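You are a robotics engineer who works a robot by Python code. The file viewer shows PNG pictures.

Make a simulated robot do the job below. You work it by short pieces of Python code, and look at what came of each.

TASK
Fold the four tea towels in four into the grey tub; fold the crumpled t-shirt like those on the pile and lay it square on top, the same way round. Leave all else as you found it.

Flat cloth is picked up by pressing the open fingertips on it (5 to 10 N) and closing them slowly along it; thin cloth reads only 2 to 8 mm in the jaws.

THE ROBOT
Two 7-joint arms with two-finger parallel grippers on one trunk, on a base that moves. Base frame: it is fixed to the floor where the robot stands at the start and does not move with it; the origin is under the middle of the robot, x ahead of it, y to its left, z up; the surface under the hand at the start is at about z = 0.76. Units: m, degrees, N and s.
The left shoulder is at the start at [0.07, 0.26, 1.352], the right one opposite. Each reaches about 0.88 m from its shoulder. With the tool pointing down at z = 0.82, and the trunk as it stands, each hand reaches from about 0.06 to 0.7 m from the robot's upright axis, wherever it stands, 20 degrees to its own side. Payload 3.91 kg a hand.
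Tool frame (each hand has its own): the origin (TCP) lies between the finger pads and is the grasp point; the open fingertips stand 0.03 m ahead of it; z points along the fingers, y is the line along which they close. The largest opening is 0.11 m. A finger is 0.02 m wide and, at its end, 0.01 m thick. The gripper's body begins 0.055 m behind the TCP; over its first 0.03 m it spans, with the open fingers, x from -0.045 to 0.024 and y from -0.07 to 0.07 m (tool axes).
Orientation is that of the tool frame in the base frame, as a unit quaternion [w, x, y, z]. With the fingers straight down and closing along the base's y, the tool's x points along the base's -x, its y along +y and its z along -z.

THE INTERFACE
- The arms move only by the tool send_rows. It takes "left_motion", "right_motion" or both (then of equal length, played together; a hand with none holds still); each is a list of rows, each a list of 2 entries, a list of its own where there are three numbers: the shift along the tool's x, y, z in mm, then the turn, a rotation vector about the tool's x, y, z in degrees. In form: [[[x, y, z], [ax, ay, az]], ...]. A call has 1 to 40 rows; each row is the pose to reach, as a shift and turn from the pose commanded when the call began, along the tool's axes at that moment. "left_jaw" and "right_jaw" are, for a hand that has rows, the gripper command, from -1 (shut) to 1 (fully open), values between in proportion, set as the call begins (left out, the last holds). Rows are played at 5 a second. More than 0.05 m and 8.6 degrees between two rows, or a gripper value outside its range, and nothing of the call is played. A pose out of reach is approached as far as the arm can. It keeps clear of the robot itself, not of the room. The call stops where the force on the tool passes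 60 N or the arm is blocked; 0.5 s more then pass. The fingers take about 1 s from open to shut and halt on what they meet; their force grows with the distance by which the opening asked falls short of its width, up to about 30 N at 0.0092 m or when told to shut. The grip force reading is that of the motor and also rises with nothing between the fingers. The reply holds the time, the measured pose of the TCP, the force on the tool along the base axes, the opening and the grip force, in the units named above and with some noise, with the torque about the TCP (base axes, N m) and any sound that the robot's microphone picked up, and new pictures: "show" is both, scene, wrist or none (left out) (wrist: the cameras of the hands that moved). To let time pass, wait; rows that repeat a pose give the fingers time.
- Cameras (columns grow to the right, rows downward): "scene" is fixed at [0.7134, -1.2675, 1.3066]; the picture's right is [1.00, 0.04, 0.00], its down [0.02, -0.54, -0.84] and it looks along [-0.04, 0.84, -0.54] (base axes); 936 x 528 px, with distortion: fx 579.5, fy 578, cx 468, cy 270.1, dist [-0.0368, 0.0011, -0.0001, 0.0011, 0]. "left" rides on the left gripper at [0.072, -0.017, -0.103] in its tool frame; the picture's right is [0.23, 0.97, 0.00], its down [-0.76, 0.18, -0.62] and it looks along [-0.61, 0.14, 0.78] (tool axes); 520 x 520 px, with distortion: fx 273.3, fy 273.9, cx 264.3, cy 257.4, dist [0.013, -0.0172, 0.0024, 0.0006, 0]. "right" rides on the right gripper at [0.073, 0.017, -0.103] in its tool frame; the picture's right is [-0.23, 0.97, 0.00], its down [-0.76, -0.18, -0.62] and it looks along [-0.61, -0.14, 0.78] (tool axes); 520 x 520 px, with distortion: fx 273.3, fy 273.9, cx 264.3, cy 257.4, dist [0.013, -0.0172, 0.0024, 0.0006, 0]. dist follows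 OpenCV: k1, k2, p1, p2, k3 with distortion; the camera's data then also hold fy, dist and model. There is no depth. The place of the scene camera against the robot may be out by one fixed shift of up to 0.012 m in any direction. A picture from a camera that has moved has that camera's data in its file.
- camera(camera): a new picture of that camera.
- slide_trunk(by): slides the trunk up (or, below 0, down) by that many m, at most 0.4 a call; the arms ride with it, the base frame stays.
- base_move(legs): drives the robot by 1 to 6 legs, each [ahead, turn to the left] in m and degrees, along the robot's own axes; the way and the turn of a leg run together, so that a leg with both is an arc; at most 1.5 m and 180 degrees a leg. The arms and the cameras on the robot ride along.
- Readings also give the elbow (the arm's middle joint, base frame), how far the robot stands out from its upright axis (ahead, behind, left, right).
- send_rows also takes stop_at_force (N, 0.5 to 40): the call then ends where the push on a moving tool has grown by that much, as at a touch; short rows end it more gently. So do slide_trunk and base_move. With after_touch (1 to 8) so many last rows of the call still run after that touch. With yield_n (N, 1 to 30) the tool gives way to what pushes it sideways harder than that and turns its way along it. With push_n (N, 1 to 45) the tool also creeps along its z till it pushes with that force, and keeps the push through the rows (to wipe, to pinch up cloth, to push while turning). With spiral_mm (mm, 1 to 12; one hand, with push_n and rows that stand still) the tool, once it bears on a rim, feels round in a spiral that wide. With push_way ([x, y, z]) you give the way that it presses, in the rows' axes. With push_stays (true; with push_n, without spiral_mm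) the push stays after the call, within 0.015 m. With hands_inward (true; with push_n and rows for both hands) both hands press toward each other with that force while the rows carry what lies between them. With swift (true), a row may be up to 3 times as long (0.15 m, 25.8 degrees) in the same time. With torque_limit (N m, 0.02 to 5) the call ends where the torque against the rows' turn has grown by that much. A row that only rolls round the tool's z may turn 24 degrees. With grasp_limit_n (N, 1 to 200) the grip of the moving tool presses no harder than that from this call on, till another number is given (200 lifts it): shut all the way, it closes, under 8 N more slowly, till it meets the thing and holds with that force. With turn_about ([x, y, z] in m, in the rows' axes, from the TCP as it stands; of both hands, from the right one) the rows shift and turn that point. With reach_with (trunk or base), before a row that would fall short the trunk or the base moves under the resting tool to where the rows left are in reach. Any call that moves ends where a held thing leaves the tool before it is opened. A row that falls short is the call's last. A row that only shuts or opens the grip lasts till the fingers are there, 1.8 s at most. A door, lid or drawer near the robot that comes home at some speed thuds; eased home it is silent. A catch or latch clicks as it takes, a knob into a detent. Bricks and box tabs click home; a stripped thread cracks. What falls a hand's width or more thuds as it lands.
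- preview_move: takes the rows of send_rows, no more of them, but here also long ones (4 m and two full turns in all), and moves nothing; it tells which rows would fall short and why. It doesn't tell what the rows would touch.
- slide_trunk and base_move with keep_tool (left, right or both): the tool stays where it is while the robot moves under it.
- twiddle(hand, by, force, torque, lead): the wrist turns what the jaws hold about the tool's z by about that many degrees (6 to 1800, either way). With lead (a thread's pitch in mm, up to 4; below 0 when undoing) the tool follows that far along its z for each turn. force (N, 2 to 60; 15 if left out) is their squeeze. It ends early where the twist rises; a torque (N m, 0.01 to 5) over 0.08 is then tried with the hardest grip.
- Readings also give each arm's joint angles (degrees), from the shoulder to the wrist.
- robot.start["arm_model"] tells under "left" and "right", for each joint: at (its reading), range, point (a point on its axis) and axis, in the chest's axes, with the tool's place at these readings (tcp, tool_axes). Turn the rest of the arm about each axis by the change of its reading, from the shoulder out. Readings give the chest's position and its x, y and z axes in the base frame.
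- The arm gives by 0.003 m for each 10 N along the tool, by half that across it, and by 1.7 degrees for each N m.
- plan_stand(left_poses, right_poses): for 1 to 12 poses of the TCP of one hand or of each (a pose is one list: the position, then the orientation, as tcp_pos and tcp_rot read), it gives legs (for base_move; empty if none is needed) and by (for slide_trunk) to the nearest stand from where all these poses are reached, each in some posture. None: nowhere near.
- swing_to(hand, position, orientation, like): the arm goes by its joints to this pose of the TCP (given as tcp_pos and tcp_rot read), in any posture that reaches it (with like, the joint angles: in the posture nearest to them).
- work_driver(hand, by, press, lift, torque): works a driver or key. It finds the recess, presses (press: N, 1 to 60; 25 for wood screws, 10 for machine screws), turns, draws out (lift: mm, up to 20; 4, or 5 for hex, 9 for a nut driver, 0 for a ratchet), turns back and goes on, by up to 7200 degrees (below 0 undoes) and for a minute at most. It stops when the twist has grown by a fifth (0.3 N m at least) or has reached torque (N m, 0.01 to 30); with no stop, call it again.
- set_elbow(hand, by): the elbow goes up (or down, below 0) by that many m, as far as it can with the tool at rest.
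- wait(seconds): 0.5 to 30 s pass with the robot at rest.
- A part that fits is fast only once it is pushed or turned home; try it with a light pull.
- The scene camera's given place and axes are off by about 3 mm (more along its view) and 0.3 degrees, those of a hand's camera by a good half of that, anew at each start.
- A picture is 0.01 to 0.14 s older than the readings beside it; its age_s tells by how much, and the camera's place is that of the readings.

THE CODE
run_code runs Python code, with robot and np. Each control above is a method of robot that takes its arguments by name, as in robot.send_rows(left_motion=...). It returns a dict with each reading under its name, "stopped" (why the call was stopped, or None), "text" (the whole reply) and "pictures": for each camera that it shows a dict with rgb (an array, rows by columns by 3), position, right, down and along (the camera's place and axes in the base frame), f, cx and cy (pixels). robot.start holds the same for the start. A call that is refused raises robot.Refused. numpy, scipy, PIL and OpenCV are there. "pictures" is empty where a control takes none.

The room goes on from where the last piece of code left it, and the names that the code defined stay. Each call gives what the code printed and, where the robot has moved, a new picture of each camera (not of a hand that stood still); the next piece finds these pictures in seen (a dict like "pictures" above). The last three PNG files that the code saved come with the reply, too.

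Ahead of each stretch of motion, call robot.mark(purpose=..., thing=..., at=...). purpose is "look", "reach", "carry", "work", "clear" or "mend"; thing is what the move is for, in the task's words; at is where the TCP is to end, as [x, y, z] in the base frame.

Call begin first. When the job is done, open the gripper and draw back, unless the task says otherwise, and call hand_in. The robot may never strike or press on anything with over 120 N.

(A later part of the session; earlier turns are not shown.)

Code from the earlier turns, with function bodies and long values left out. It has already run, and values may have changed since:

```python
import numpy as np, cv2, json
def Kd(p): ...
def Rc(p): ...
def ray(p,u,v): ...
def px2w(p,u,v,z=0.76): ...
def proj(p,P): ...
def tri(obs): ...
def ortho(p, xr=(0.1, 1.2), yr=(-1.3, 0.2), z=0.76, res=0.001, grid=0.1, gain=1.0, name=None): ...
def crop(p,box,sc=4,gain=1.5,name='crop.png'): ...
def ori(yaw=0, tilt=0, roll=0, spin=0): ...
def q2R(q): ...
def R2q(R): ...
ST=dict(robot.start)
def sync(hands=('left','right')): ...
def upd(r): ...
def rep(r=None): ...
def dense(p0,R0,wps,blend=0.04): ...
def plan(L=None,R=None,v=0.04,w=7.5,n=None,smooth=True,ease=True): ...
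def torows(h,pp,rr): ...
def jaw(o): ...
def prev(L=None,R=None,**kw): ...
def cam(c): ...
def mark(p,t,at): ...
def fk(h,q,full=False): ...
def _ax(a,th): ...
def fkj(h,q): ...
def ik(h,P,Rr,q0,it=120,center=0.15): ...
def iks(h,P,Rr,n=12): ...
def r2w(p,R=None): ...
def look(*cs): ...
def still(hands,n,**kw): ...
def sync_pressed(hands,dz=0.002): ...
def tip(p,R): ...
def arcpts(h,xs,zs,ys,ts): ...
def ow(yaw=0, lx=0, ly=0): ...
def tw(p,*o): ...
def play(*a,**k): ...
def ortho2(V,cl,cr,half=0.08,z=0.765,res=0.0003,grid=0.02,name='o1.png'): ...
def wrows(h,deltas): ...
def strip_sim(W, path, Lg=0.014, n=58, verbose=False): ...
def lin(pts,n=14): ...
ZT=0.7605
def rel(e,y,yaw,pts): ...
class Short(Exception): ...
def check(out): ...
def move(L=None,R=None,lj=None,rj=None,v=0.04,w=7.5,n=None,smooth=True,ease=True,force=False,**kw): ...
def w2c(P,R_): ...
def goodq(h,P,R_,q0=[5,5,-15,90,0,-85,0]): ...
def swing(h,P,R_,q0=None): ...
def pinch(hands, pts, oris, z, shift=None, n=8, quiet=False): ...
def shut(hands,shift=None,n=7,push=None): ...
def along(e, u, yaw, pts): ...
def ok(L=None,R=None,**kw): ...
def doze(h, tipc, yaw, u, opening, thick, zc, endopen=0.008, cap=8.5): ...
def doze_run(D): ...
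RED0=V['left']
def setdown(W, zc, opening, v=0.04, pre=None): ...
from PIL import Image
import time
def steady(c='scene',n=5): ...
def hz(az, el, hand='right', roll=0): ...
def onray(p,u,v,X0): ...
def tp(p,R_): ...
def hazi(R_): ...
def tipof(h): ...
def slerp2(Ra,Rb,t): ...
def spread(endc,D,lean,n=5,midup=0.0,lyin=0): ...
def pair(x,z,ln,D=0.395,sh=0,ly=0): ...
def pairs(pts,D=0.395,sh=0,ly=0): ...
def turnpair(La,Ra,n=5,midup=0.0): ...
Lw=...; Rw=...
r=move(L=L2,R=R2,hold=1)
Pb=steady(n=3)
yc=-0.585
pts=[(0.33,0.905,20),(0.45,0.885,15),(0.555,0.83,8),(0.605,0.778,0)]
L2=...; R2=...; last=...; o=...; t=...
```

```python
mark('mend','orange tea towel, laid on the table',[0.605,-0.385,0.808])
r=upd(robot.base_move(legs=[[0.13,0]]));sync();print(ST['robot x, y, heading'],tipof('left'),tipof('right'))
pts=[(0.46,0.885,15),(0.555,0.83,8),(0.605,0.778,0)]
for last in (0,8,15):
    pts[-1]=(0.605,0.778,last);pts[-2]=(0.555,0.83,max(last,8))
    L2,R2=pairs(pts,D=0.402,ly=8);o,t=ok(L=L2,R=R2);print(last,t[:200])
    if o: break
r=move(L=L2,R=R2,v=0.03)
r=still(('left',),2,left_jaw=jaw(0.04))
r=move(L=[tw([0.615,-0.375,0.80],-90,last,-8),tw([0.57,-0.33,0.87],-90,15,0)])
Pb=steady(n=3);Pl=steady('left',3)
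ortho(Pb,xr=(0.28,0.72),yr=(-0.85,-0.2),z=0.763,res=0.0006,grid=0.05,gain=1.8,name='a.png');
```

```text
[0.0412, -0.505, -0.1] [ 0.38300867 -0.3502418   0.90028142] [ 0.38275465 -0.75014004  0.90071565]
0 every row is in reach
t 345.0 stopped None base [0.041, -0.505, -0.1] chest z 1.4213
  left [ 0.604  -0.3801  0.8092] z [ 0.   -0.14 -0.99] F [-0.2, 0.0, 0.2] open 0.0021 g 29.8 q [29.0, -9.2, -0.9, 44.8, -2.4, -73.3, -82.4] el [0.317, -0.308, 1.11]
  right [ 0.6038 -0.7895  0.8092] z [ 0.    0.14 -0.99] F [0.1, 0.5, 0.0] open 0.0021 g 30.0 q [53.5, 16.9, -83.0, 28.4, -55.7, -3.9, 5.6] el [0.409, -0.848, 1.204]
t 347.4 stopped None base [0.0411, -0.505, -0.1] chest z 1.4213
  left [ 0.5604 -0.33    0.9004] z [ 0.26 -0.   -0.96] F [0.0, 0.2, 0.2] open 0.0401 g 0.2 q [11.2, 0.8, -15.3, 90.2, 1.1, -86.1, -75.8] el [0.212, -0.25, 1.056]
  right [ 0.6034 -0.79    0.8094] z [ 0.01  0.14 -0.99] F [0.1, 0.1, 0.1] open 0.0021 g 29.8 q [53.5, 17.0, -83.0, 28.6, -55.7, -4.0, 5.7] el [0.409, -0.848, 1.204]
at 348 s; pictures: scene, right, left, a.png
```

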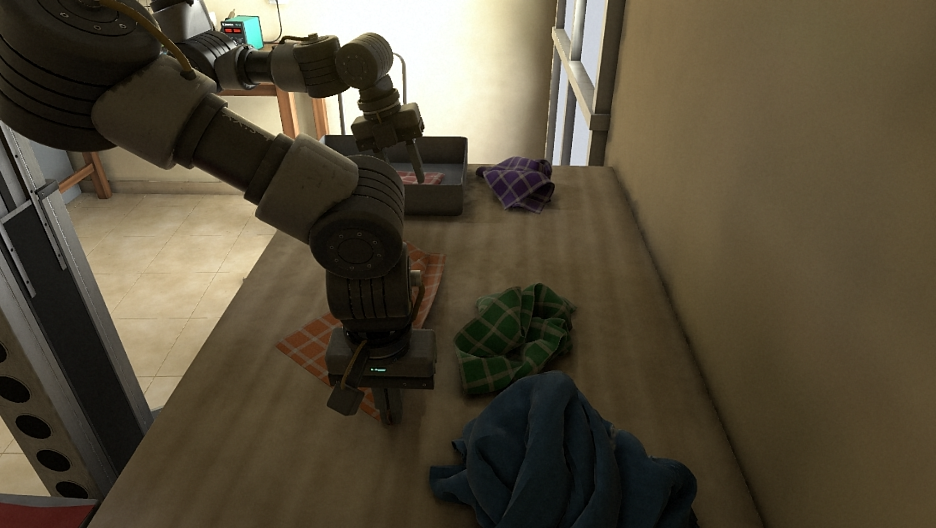

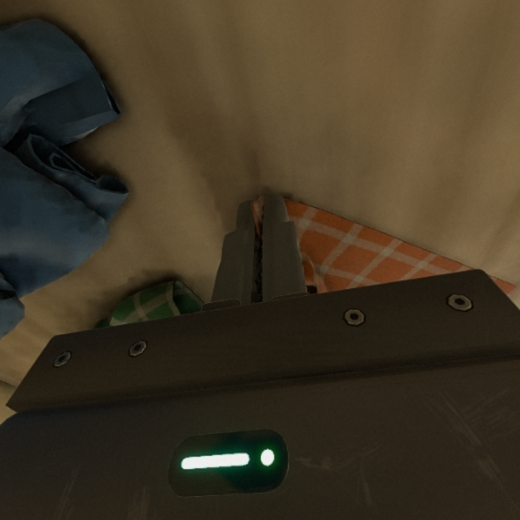

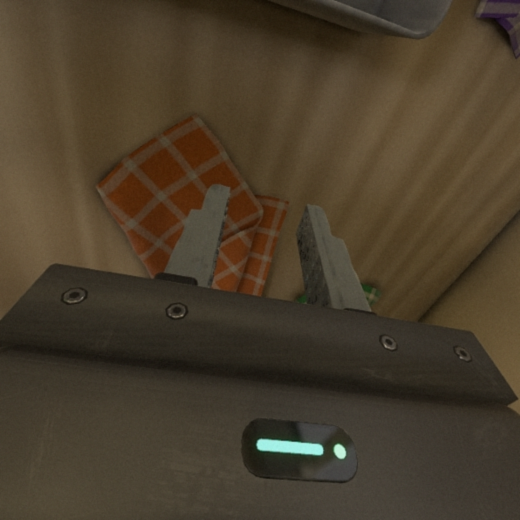

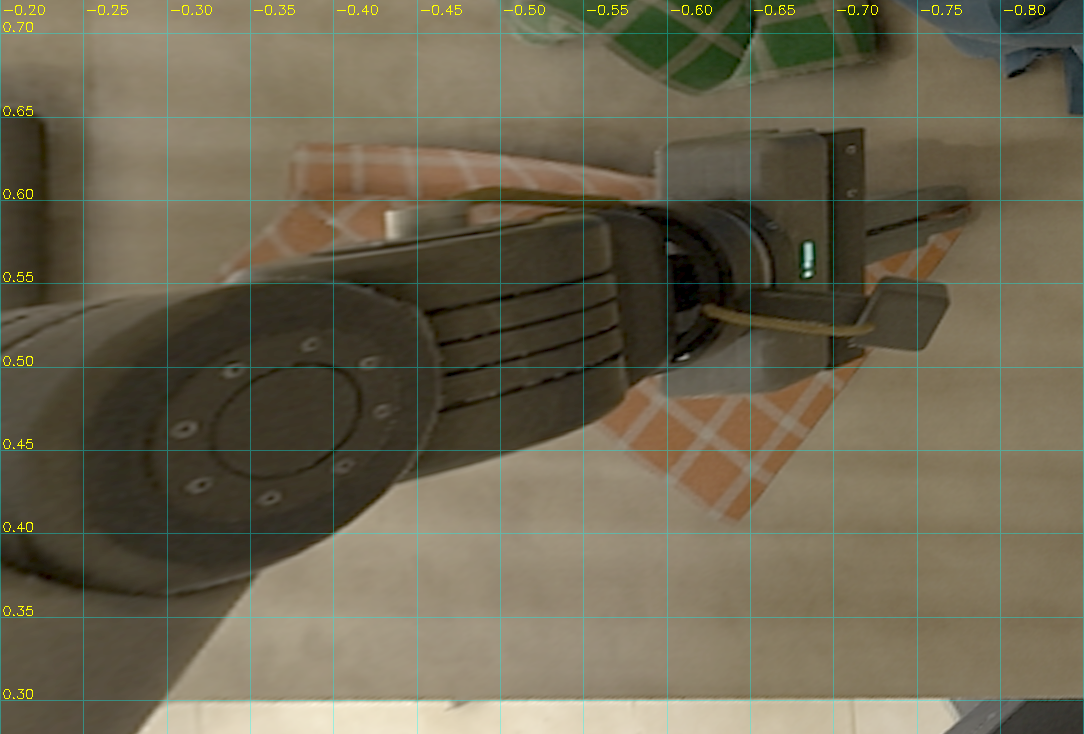

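```python
ortho(Pl,xr=(0.40,0.70),yr=(-0.56,-0.26),z=0.765,res=0.0003,grid=0.05,gain=1.7,name='a.png');crop(Pl,(80,100,340,300),4,1.7,'b.png');
```

```text
at 348 s; pictures: a.png, b.png
```

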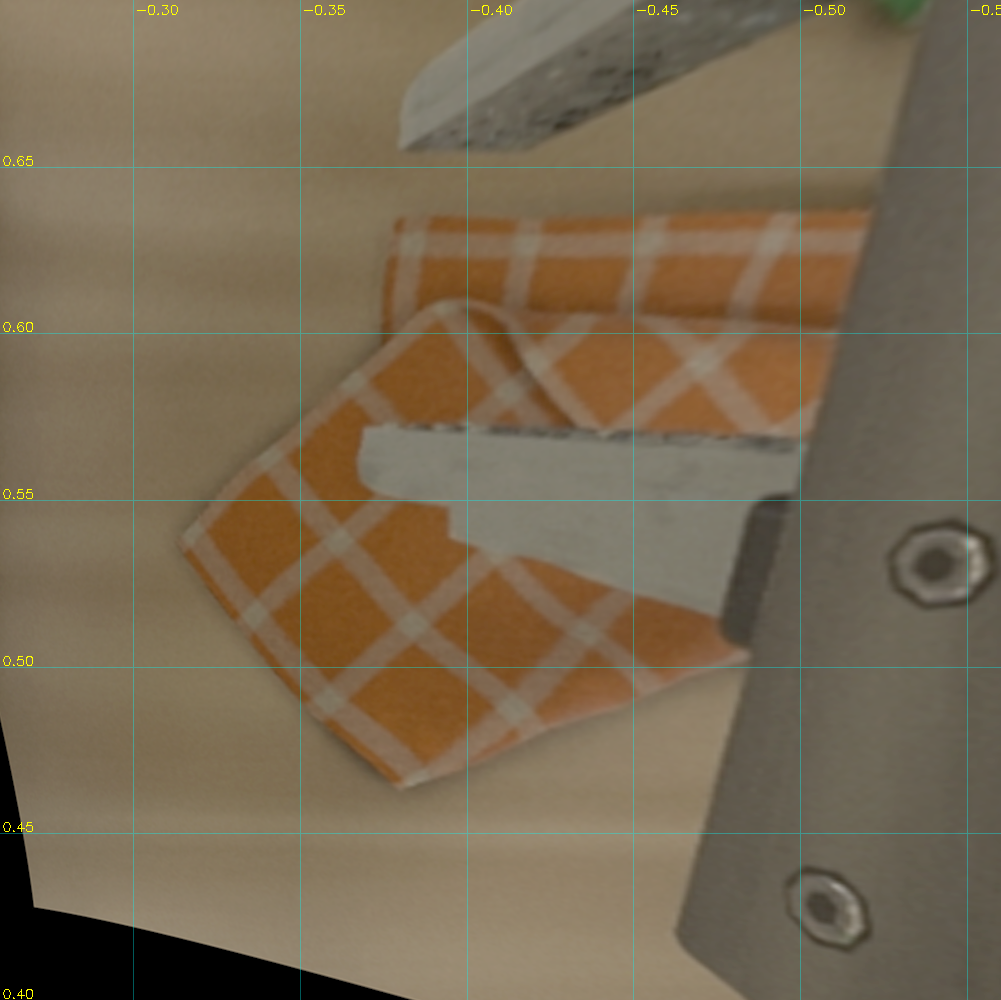

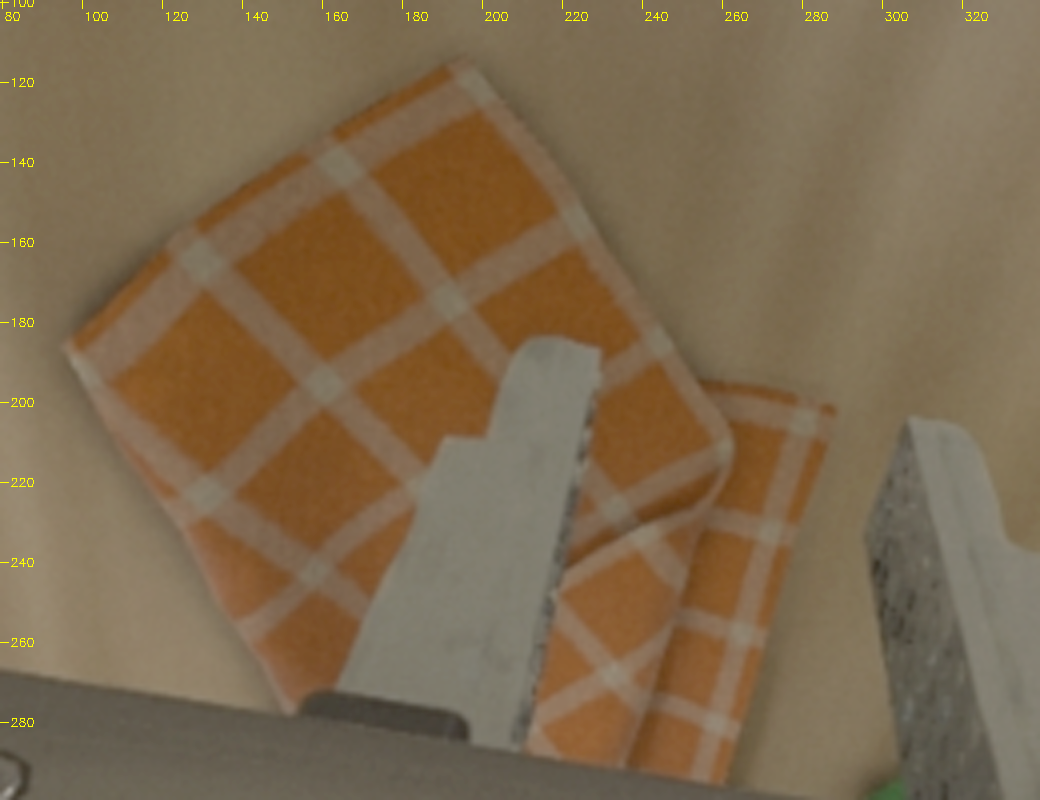

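```python
R_=ow(-90)
mark('mend','orange tea towel, flap slid away from the corner',[0.445,-0.355,0.79])
r=move(L=[([0.535,-0.343,0.82],R_),([0.535,-0.343,0.80],R_)],quiet=True)
r=move(L=[([0.535,-0.343,0.7898],R_)],v=0.008,hold=1,quiet=True);print(r['left_contact_force'],r['left_tcp_pos'])
r=move(L=[([0.44,-0.355,0.7898],R_)],v=0.02,quiet=True);print(r['left_contact_force'],r['left_tcp_pos'])
r=move(L=[([0.445,-0.355,0.83],R_),tw([0.57,-0.36,0.86],-90,0,0)])
Pb=steady(n=3);Pl=steady('left',3)
ortho(Pl,xr=(0.36,0.70),yr=(-0.58,-0.26),z=0.765,res=0.00035,grid=0.05,gain=1.7,name='a.png');
```

```text
[-0.1, 1.0, 3.6] [0.5338, -0.3432, 0.7915]
[0.9, 0.4, 2.8] [0.4387, -0.3558, 0.7916]
t 353.6 stopped None base [0.041, -0.505, -0.1] chest z 1.4213
  left [ 0.5685 -0.3599  0.8918] z [ 0. -0. -1.] F [-0.3, 0.3, -0.3] open 0.0401 g 0.1 q [19.9, -4.9, -12.2, 76.1, -2.5, -96.2, -74.5] el [0.265, -0.285, 1.078]
  right [ 0.6036 -0.7902  0.8089] z [ 0.01  0.14 -0.99] F [0.3, 0.0, -0.1] open 0.0021 g 29.7 q [53.5, 17.0, -83.0, 28.6, -55.7, -4.0, 5.7] el [0.409, -0.848, 1.204]
at 354 s; pictures: scene, left, a.png
```

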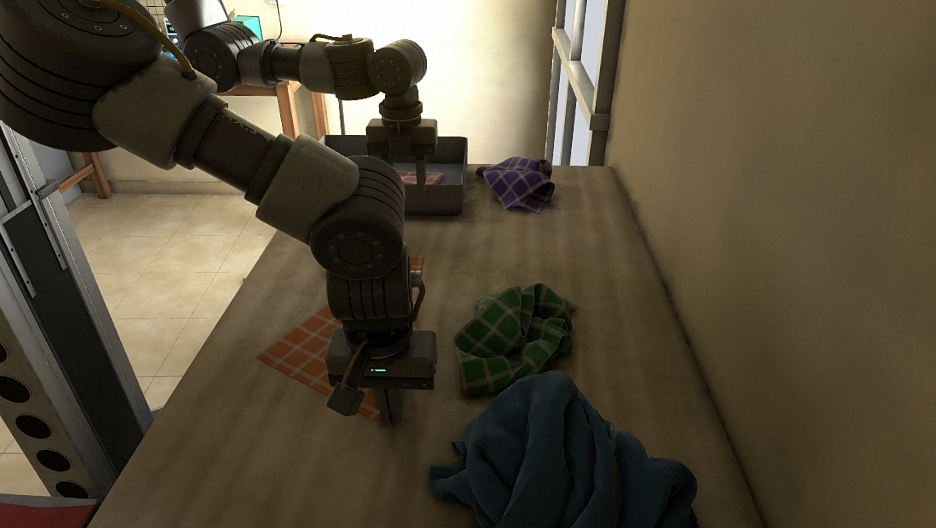

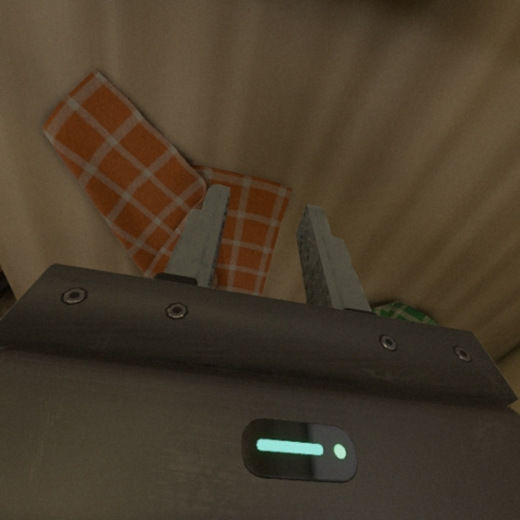

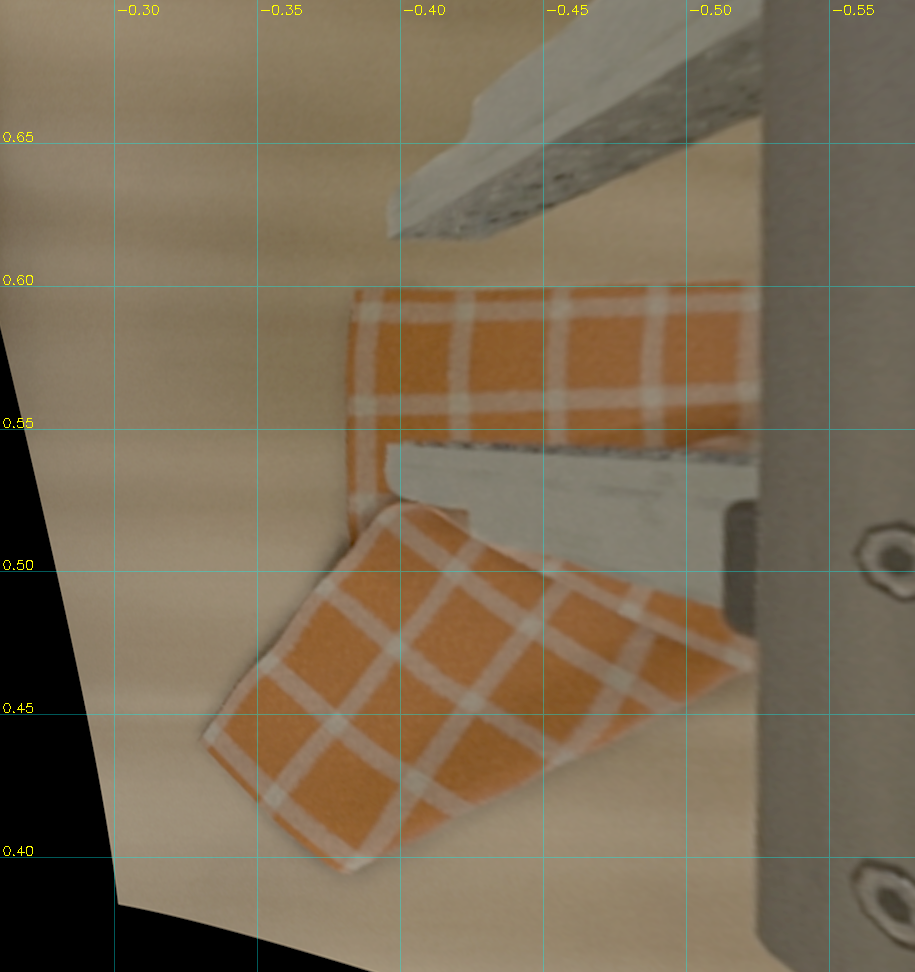

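```python
c=(0.5855,-0.397);u=(-1,0);op=0.038
mark('reach','corner of the orange tea towel',[c[0],c[1],0.79])
r=setdown({'left':(c,-90,u,0.001)},0.7878,op)
r=doze_run({'left':doze('left',c,-90,u,op,0.001,0.7880)})
Pl=steady('left',2);crop(Pl,(160,120,380,300),4,1.7,'a.png');
```

```text
down left z 0.791 Fz 5.0 centre of pressure toward inner finger 0.022
  shut {'left': (0.0044, 3.5, 4.2)}
at 359 s; pictures: scene, left, a.png
```

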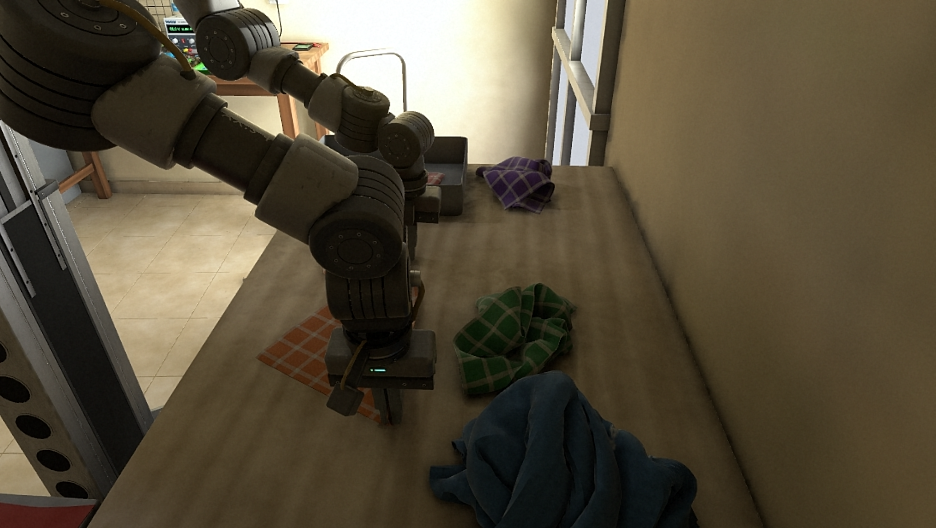

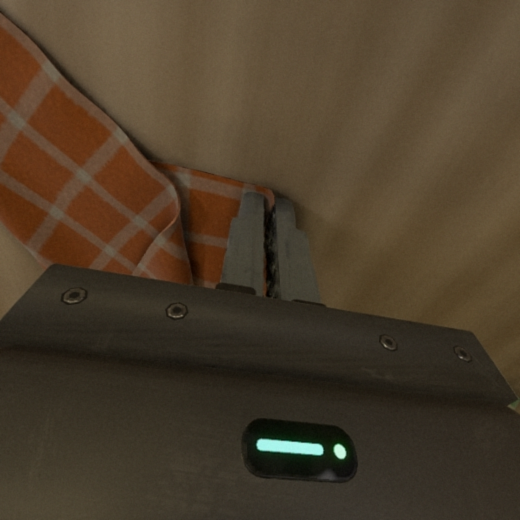

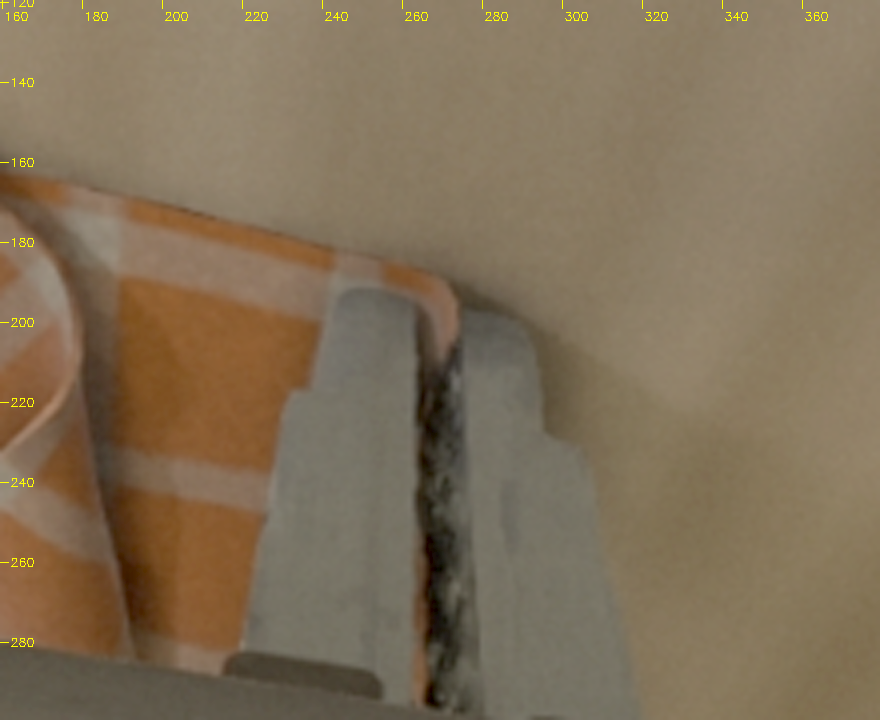

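```python
yc=-0.56;print(tipof('left'),tipof('right'),np.linalg.norm(tipof('left')-tipof('right')))
L2,R2=pairs([(0.58,0.86,15),(0.52,0.98,45),(0.43,1.05,66)],D=0.392,ly=4)
L2[0]=tw([0.575,-0.385,0.85],-90,15,-3);R2[0]=tw([0.59,-0.775,0.86],90,15,7)
print(ok(L=L2,R=R2))
mark('work','orange tea towel, spread out',L2[-1][0])
r=move(L=L2,R=R2,lj=0,hold=1,grasp_limit_n=200)
time.sleep(1)
Pb=steady(n=3)
crop(Pb,(120,40,420,400),sc=3,gain=2.0,name='a.png');
```

```text
[ 0.5705     -0.397       0.75804619] [ 0.605 -0.786  0.778] 0.39103632127630744
(True, 'every row is in reach')
t 363.1 stopped None base [0.0411, -0.505, -0.1] chest z 1.4211
  left [ 0.4    -0.3619  1.0632] z [ 0.91 -0.06 -0.4 ] F [1.1, -0.4, 0.9] open 0.0025 g 29.9 q [-15.1, 13.4, -57.3, 136.6, 67.8, -32.4, -116.7] el [0.028, -0.184, 1.056]
  right [ 0.4012 -0.7581  1.0628] z [ 0.91  0.05 -0.4 ] F [0.1, 0.6, -0.9] open 0.0021 g 29.8 q [-10.4, 39.2, -62.1, 140.3, 69.6, -34.8, -94.2] el [0.067, -0.985, 1.113]
at 364 s; pictures: scene, right, left, a.png
```

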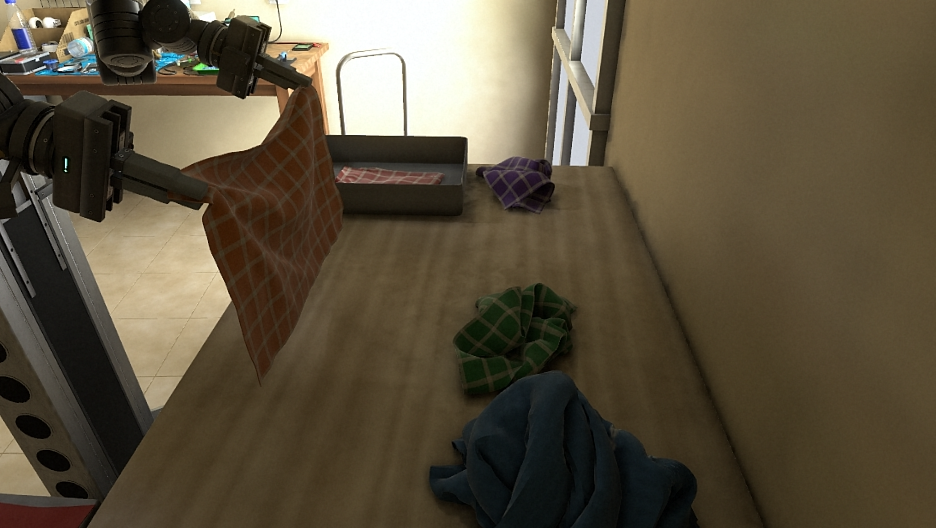

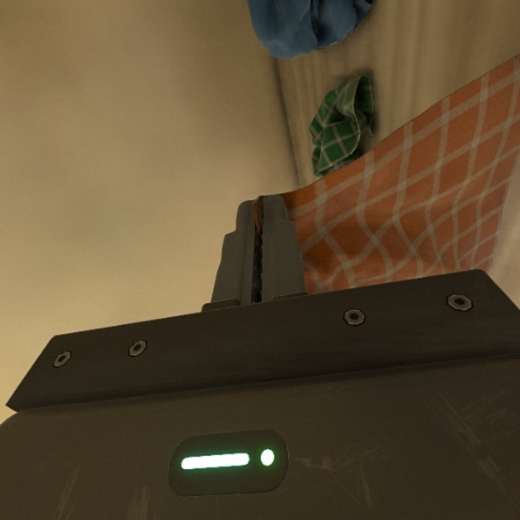

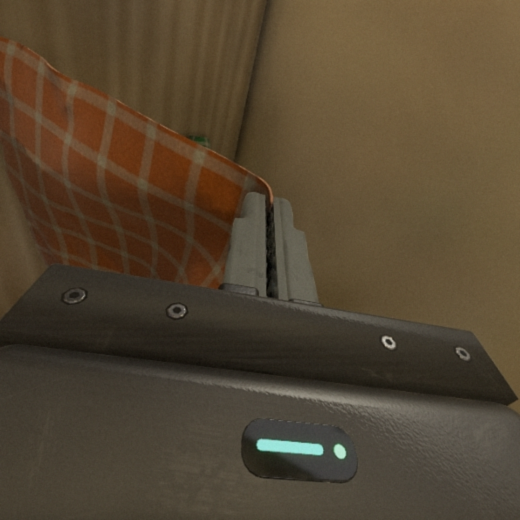

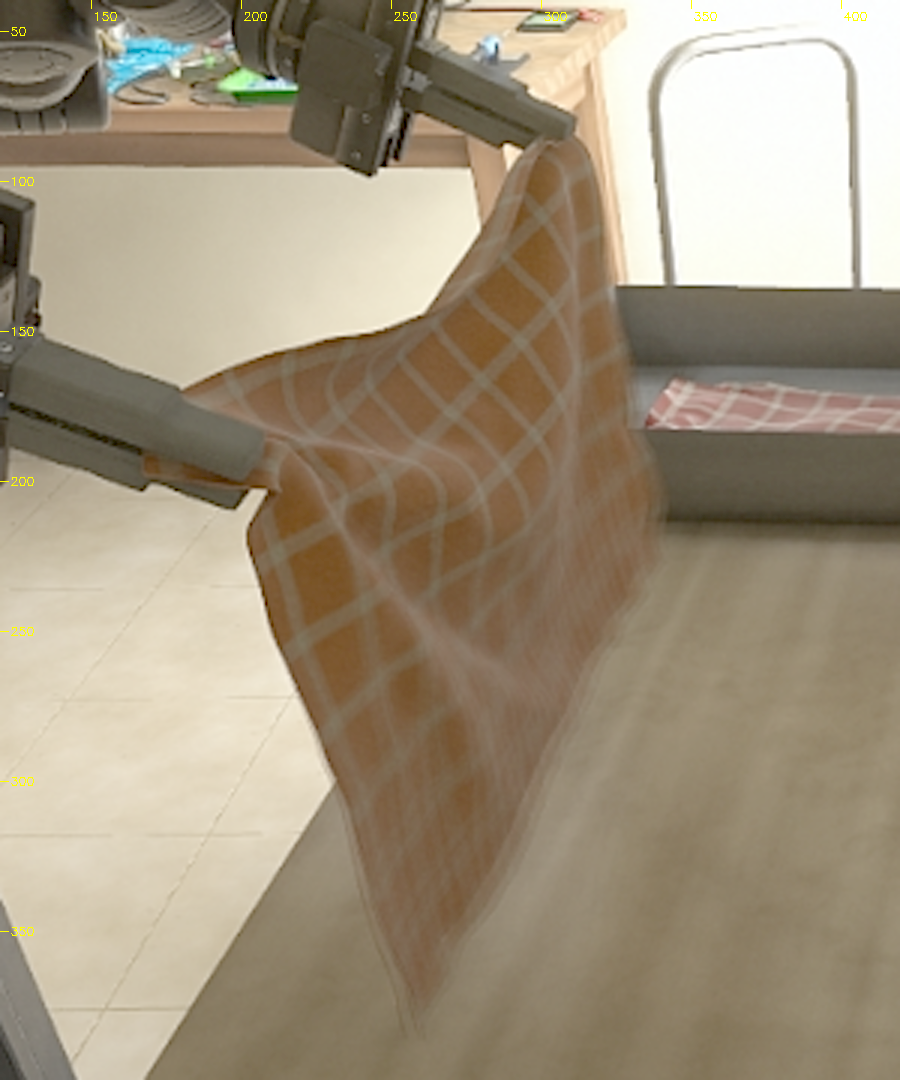

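```python
L2,R2=pairs([(0.43,1.025,64),(0.48,0.995,55),(0.55,0.945,40),(0.61,0.89,28),(0.625,0.872,25)],D=0.403,ly=4)
print(ok(L=L2,R=R2))
mark('work','orange tea towel, first fold',L2[-1][0])
r=move(L=L2,R=R2,v=0.022)
Pb=steady(n=3);V=look('left','right')
ortho(Pb,xr=(0.28,0.72),yr=(-0.85,-0.25),z=0.762,res=0.0006,grid=0.05,gain=1.8,name='a.png');
```

```text
(True, 'every row is in reach')
t 371.0 stopped None base [0.0411, -0.505, -0.1] chest z 1.4216
  left [ 0.6102 -0.3562  0.9004] z [ 0.43 -0.07 -0.9 ] F [0.2, -0.4, 0.4] open 0.0025 g 29.6 q [13.6, -2.6, -13.9, 83.8, 4.1, -72.0, -80.1] el [0.227, -0.272, 1.062]
  right [ 0.6109 -0.7632  0.9004] z [ 0.43  0.07 -0.9 ] F [0.1, 0.6, -0.4] open 0.0021 g 30.7 q [35.2, 33.1, -52.8, 82.2, -46.4, -46.7, 5.3] el [0.315, -0.953, 1.162]
at 371 s; pictures: scene, right, left, a.png
```

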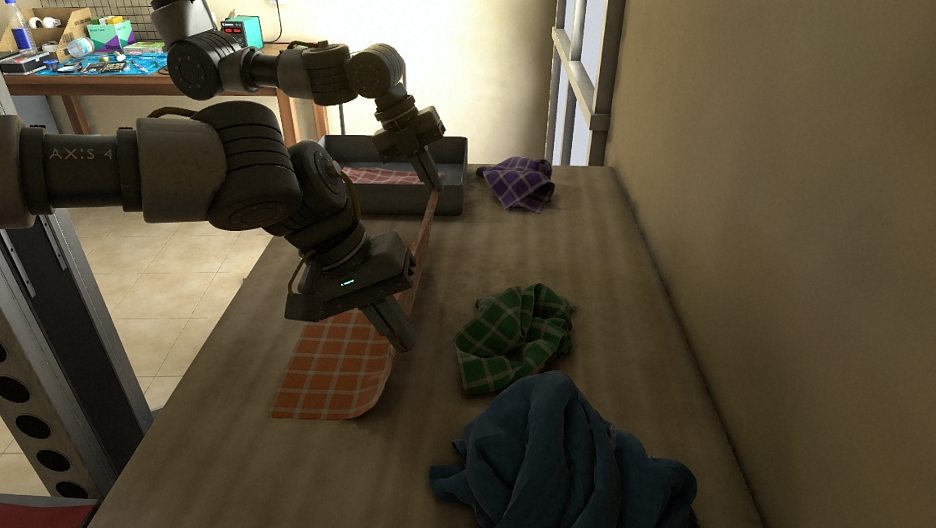

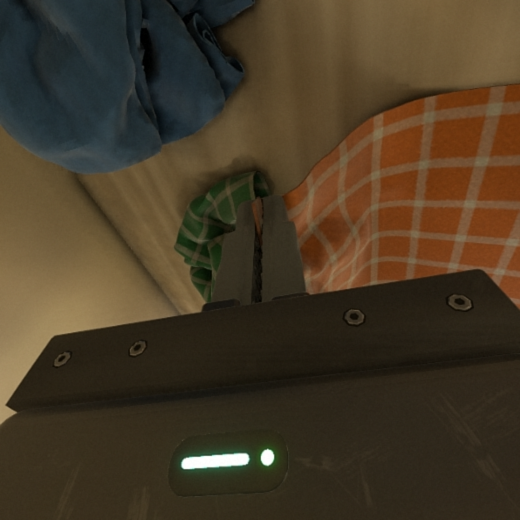

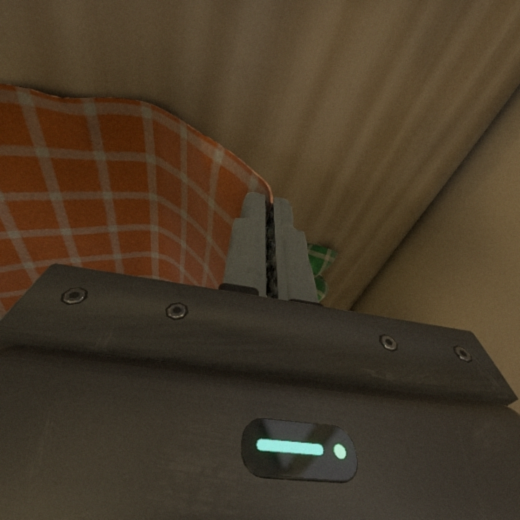

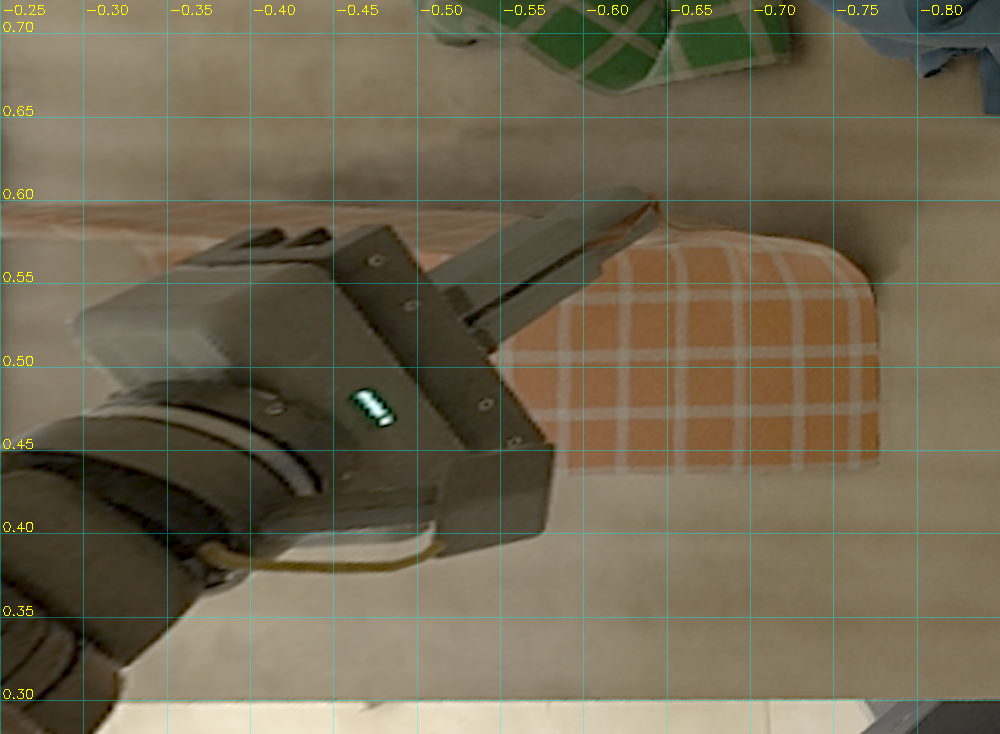

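```python
e=0.444;yc=-0.562
L2,R2=pairs([(e+0.125,ZT+0.098,32),(e+0.085,ZT+0.078,40)],D=0.403,ly=4)
mark('work','orange tea towel, first fold',[e+0.02,-0.36,0.79])
r=move(L=L2,R=R2,v=0.02,quiet=True)
V=look('left','right');Pb=steady(n=2)
a=ortho(V['left'],xr=(0.38,0.64),yr=(-0.50,-0.28),z=0.762,res=0.0004,grid=0.02,gain=1.6)
b=ortho(V['right'],xr=(0.38,0.64),yr=(-0.85,-0.63),z=0.762,res=0.0004,grid=0.02,gain=1.6)
Image.fromarray(np.hstack([a,b])).save('a.png')
```

```text
at 373 s; pictures: scene, right, left, a.png
```

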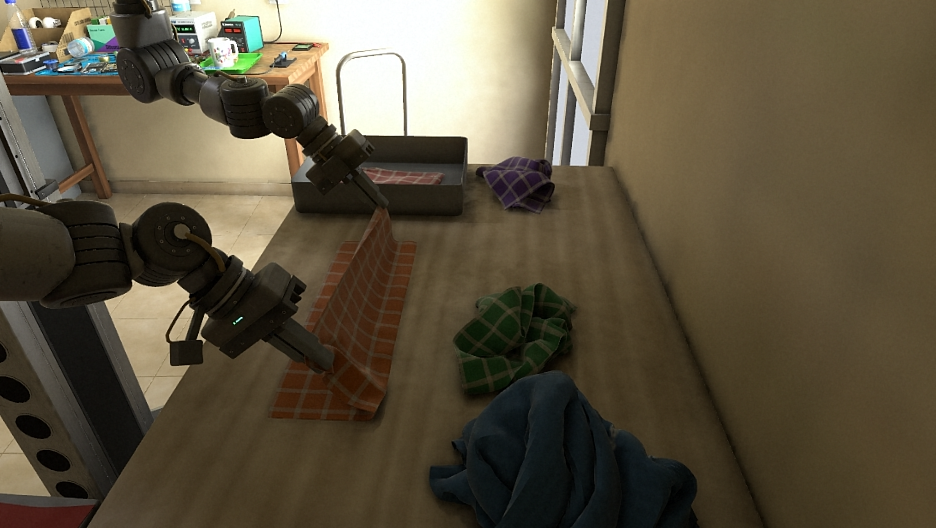

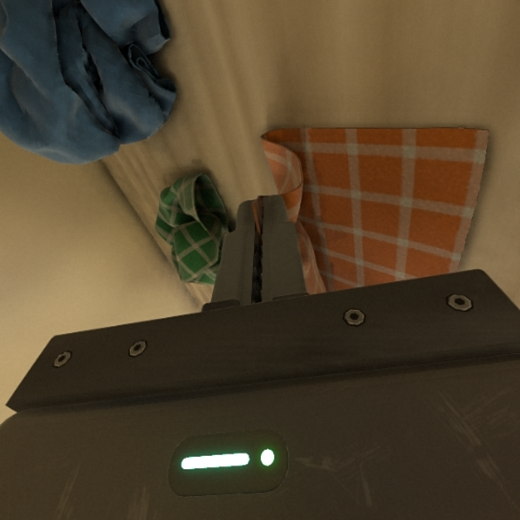

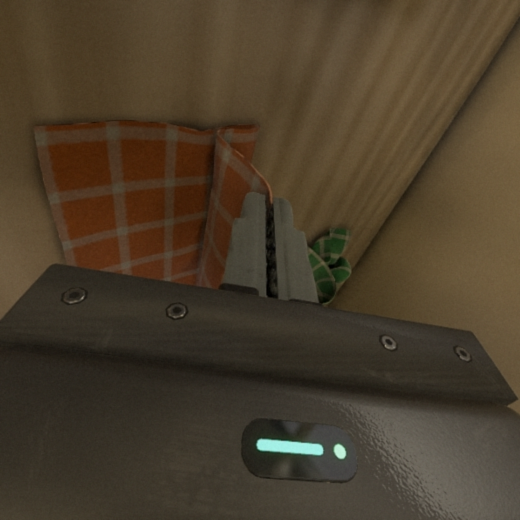

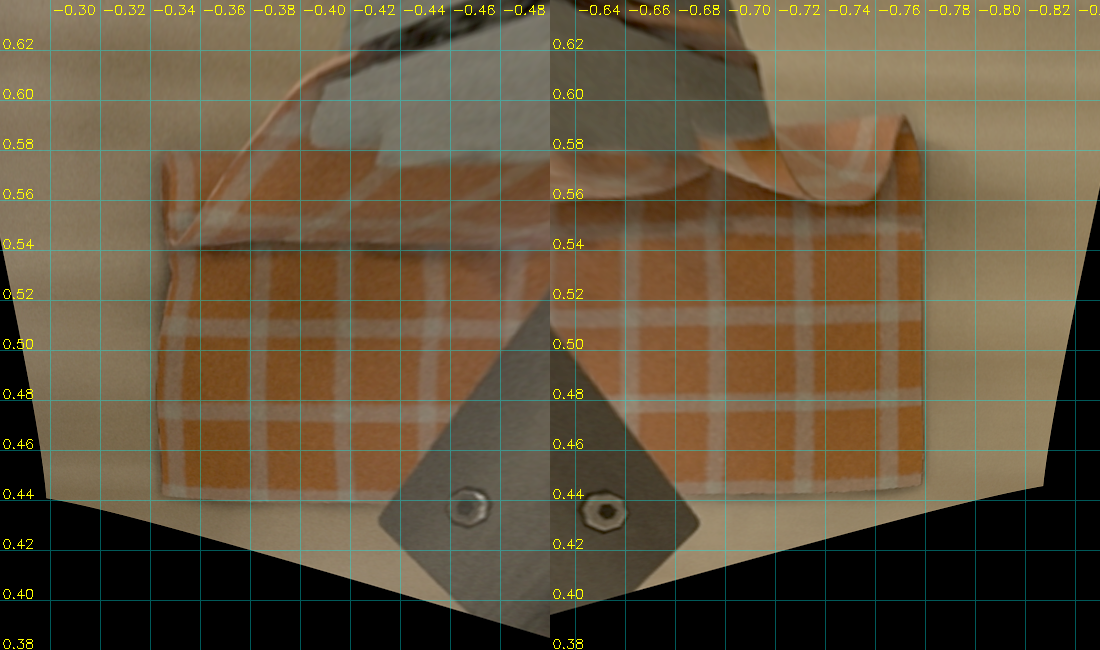

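```python
yl,yr_=-0.3595,-0.7655
Lw=[tw([0.497,yl,ZT+0.05],-90,45,-3),tw([0.467,yl,ZT+0.015],-90,48,-2)]
Rw=[tw([0.503,yr_,ZT+0.05],90,45,3),tw([0.479,yr_,ZT+0.015],90,48,2)]
r=move(L=Lw,R=Rw,v=0.02,quiet=True);print(r['left_contact_force'],r['right_contact_force'])
mark('clear','orange tea towel',[0.39,-0.33,0.83])
r=still(('left','right'),2,left_jaw=jaw(0.014),right_jaw=jaw(0.014))
Lw=[tw([0.43,yl,ZT+0.02],-90,48,-2),tw([0.41,yl,ZT+0.08],-90,35,0)]
Rw=[tw([0.43,yr_,ZT+0.02],90,48,2),tw([0.41,yr_,ZT+0.08],90,35,0)]
r=move(L=Lw,R=Rw,v=0.03,quiet=True)
V=look('left','right');Pb=steady(n=2)
a=ortho(V['left'],xr=(0.38,0.64),yr=(-0.50,-0.28),z=0.764,res=0.0004,grid=0.02,gain=1.6)
b=ortho(V['right'],xr=(0.38,0.64),yr=(-0.85,-0.63),z=0.764,res=0.0004,grid=0.02,gain=1.6)
Image.fromarray(np.hstack([a,b])).save('a.png')
ortho(Pb,xr=(0.35,0.65),yr=(-0.85,-0.25),z=0.764,res=0.0006,grid=0.05,gain=1.8,name='b.png');
```

```text
[0.9, -0.8, 0.9] [0.3, 0.9, -0.5]
at 382 s; pictures: scene, right, left, a.png, b.png
```

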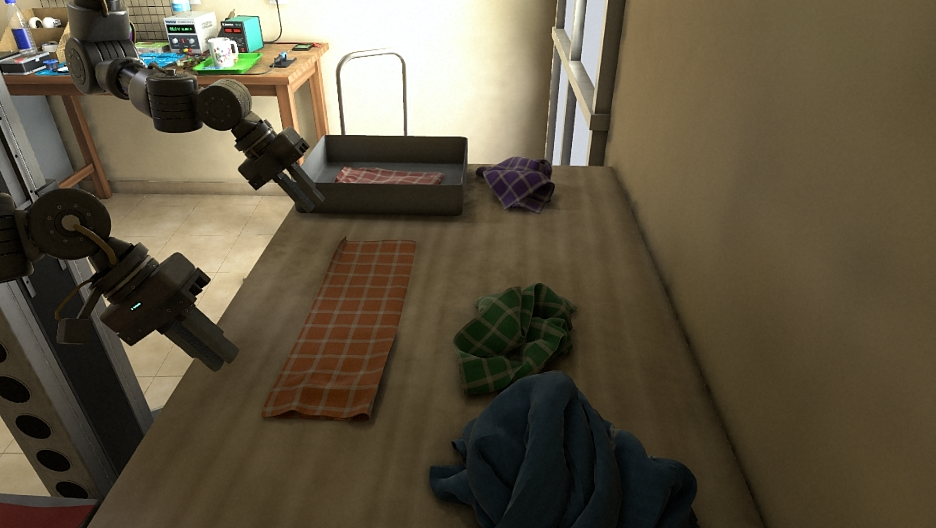

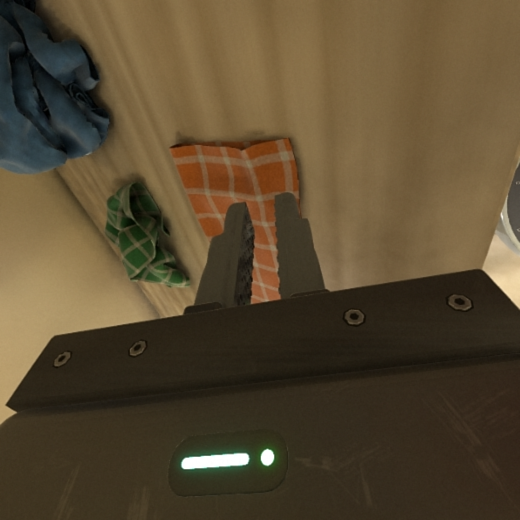

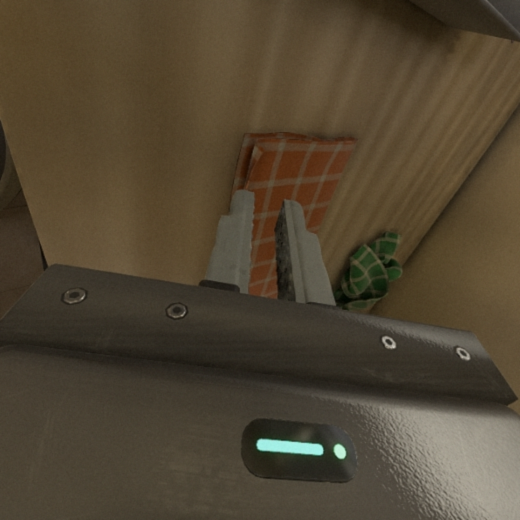

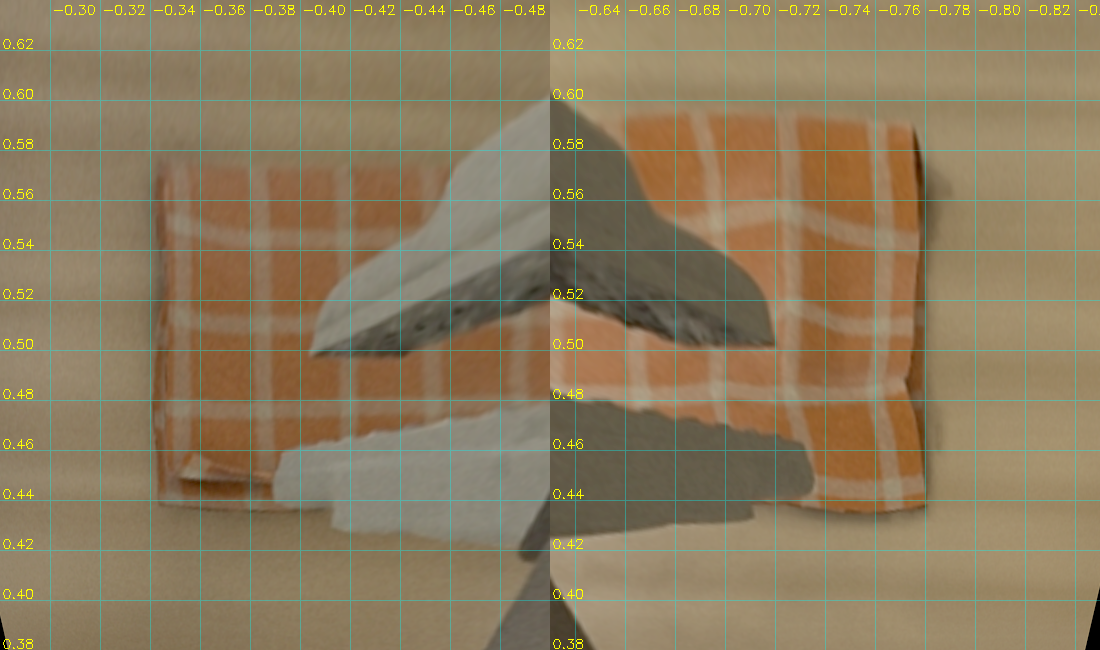

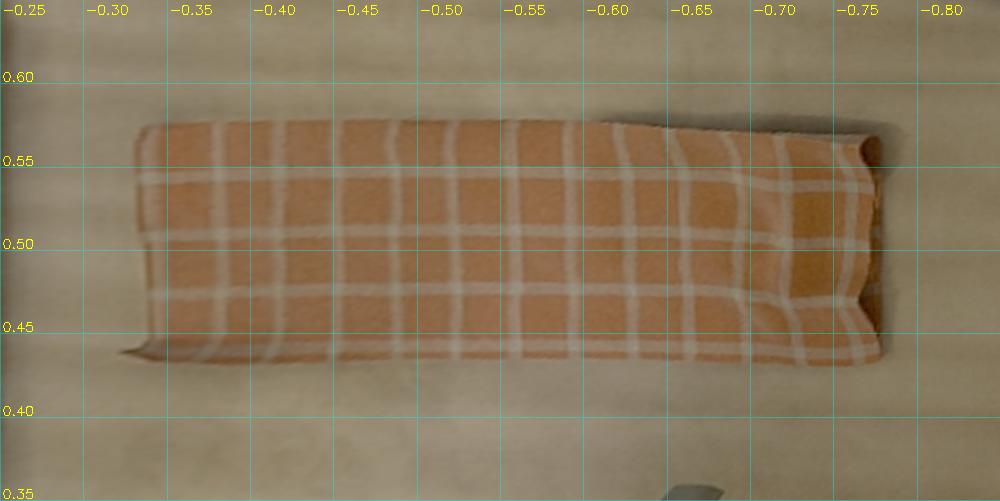

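```python
def ispic(o): return isinstance(o,dict) and 'rgb' in o and 'position' in o
found=[]
for k,o in list(globals().items()):
    if ispic(o): found.append((k,o))
    elif isinstance(o,dict):
        for kk,oo in o.items():
            if ispic(oo): found.append((k+'.'+str(kk),oo))
for k,o in found:
    if o['position'][1]>-0.45 and o['position'][0]>0.2:
        uv=proj(o,[0.48,-0.10,0.77])[0]
        if 0<uv[0]<520 and 0<uv[1]<300: print(k,np.round(o['position'],2),uv.round(0))
import os;print(sorted(os.listdir('.')))
crop(Pb,(320,150,460,195),8,1.5,'a.png');
```

```text
S0.right [ 0.45 -0.28  1.12] [453.  24.]
P1.right [ 0.45 -0.28  1.19] [422.  26.]
P1.left [0.45 0.1  1.07] [25. 22.]
P6.left [ 0.25 -0.05  1.16] [374.   8.]
RED0 [0.42 0.03 1.05] [257. 186.]
['.link', '.mark', '.new', '.shown', 'a.png', 'b.png', 'c.png', 'c1.png', 'c2.png', 'c3.png', 'now.json', 'o1.png', 'o2.png', 'pics', 'printed.txt', 'scene.png']
at 382 s; pictures: a.png
```

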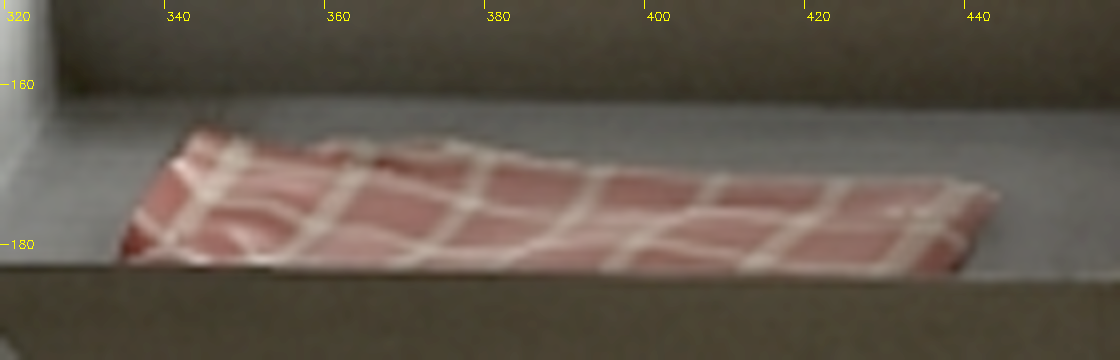

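```python
ortho(RED0,xr=(0.30,0.68),yr=(-0.26,0.06),z=0.767,res=0.0004,grid=0.05,gain=1.5,name='a.png');crop(RED0,(120,60,400,320),4,1.5,'b.png');
```

```text
at 382 s; pictures: a.png, b.png
```

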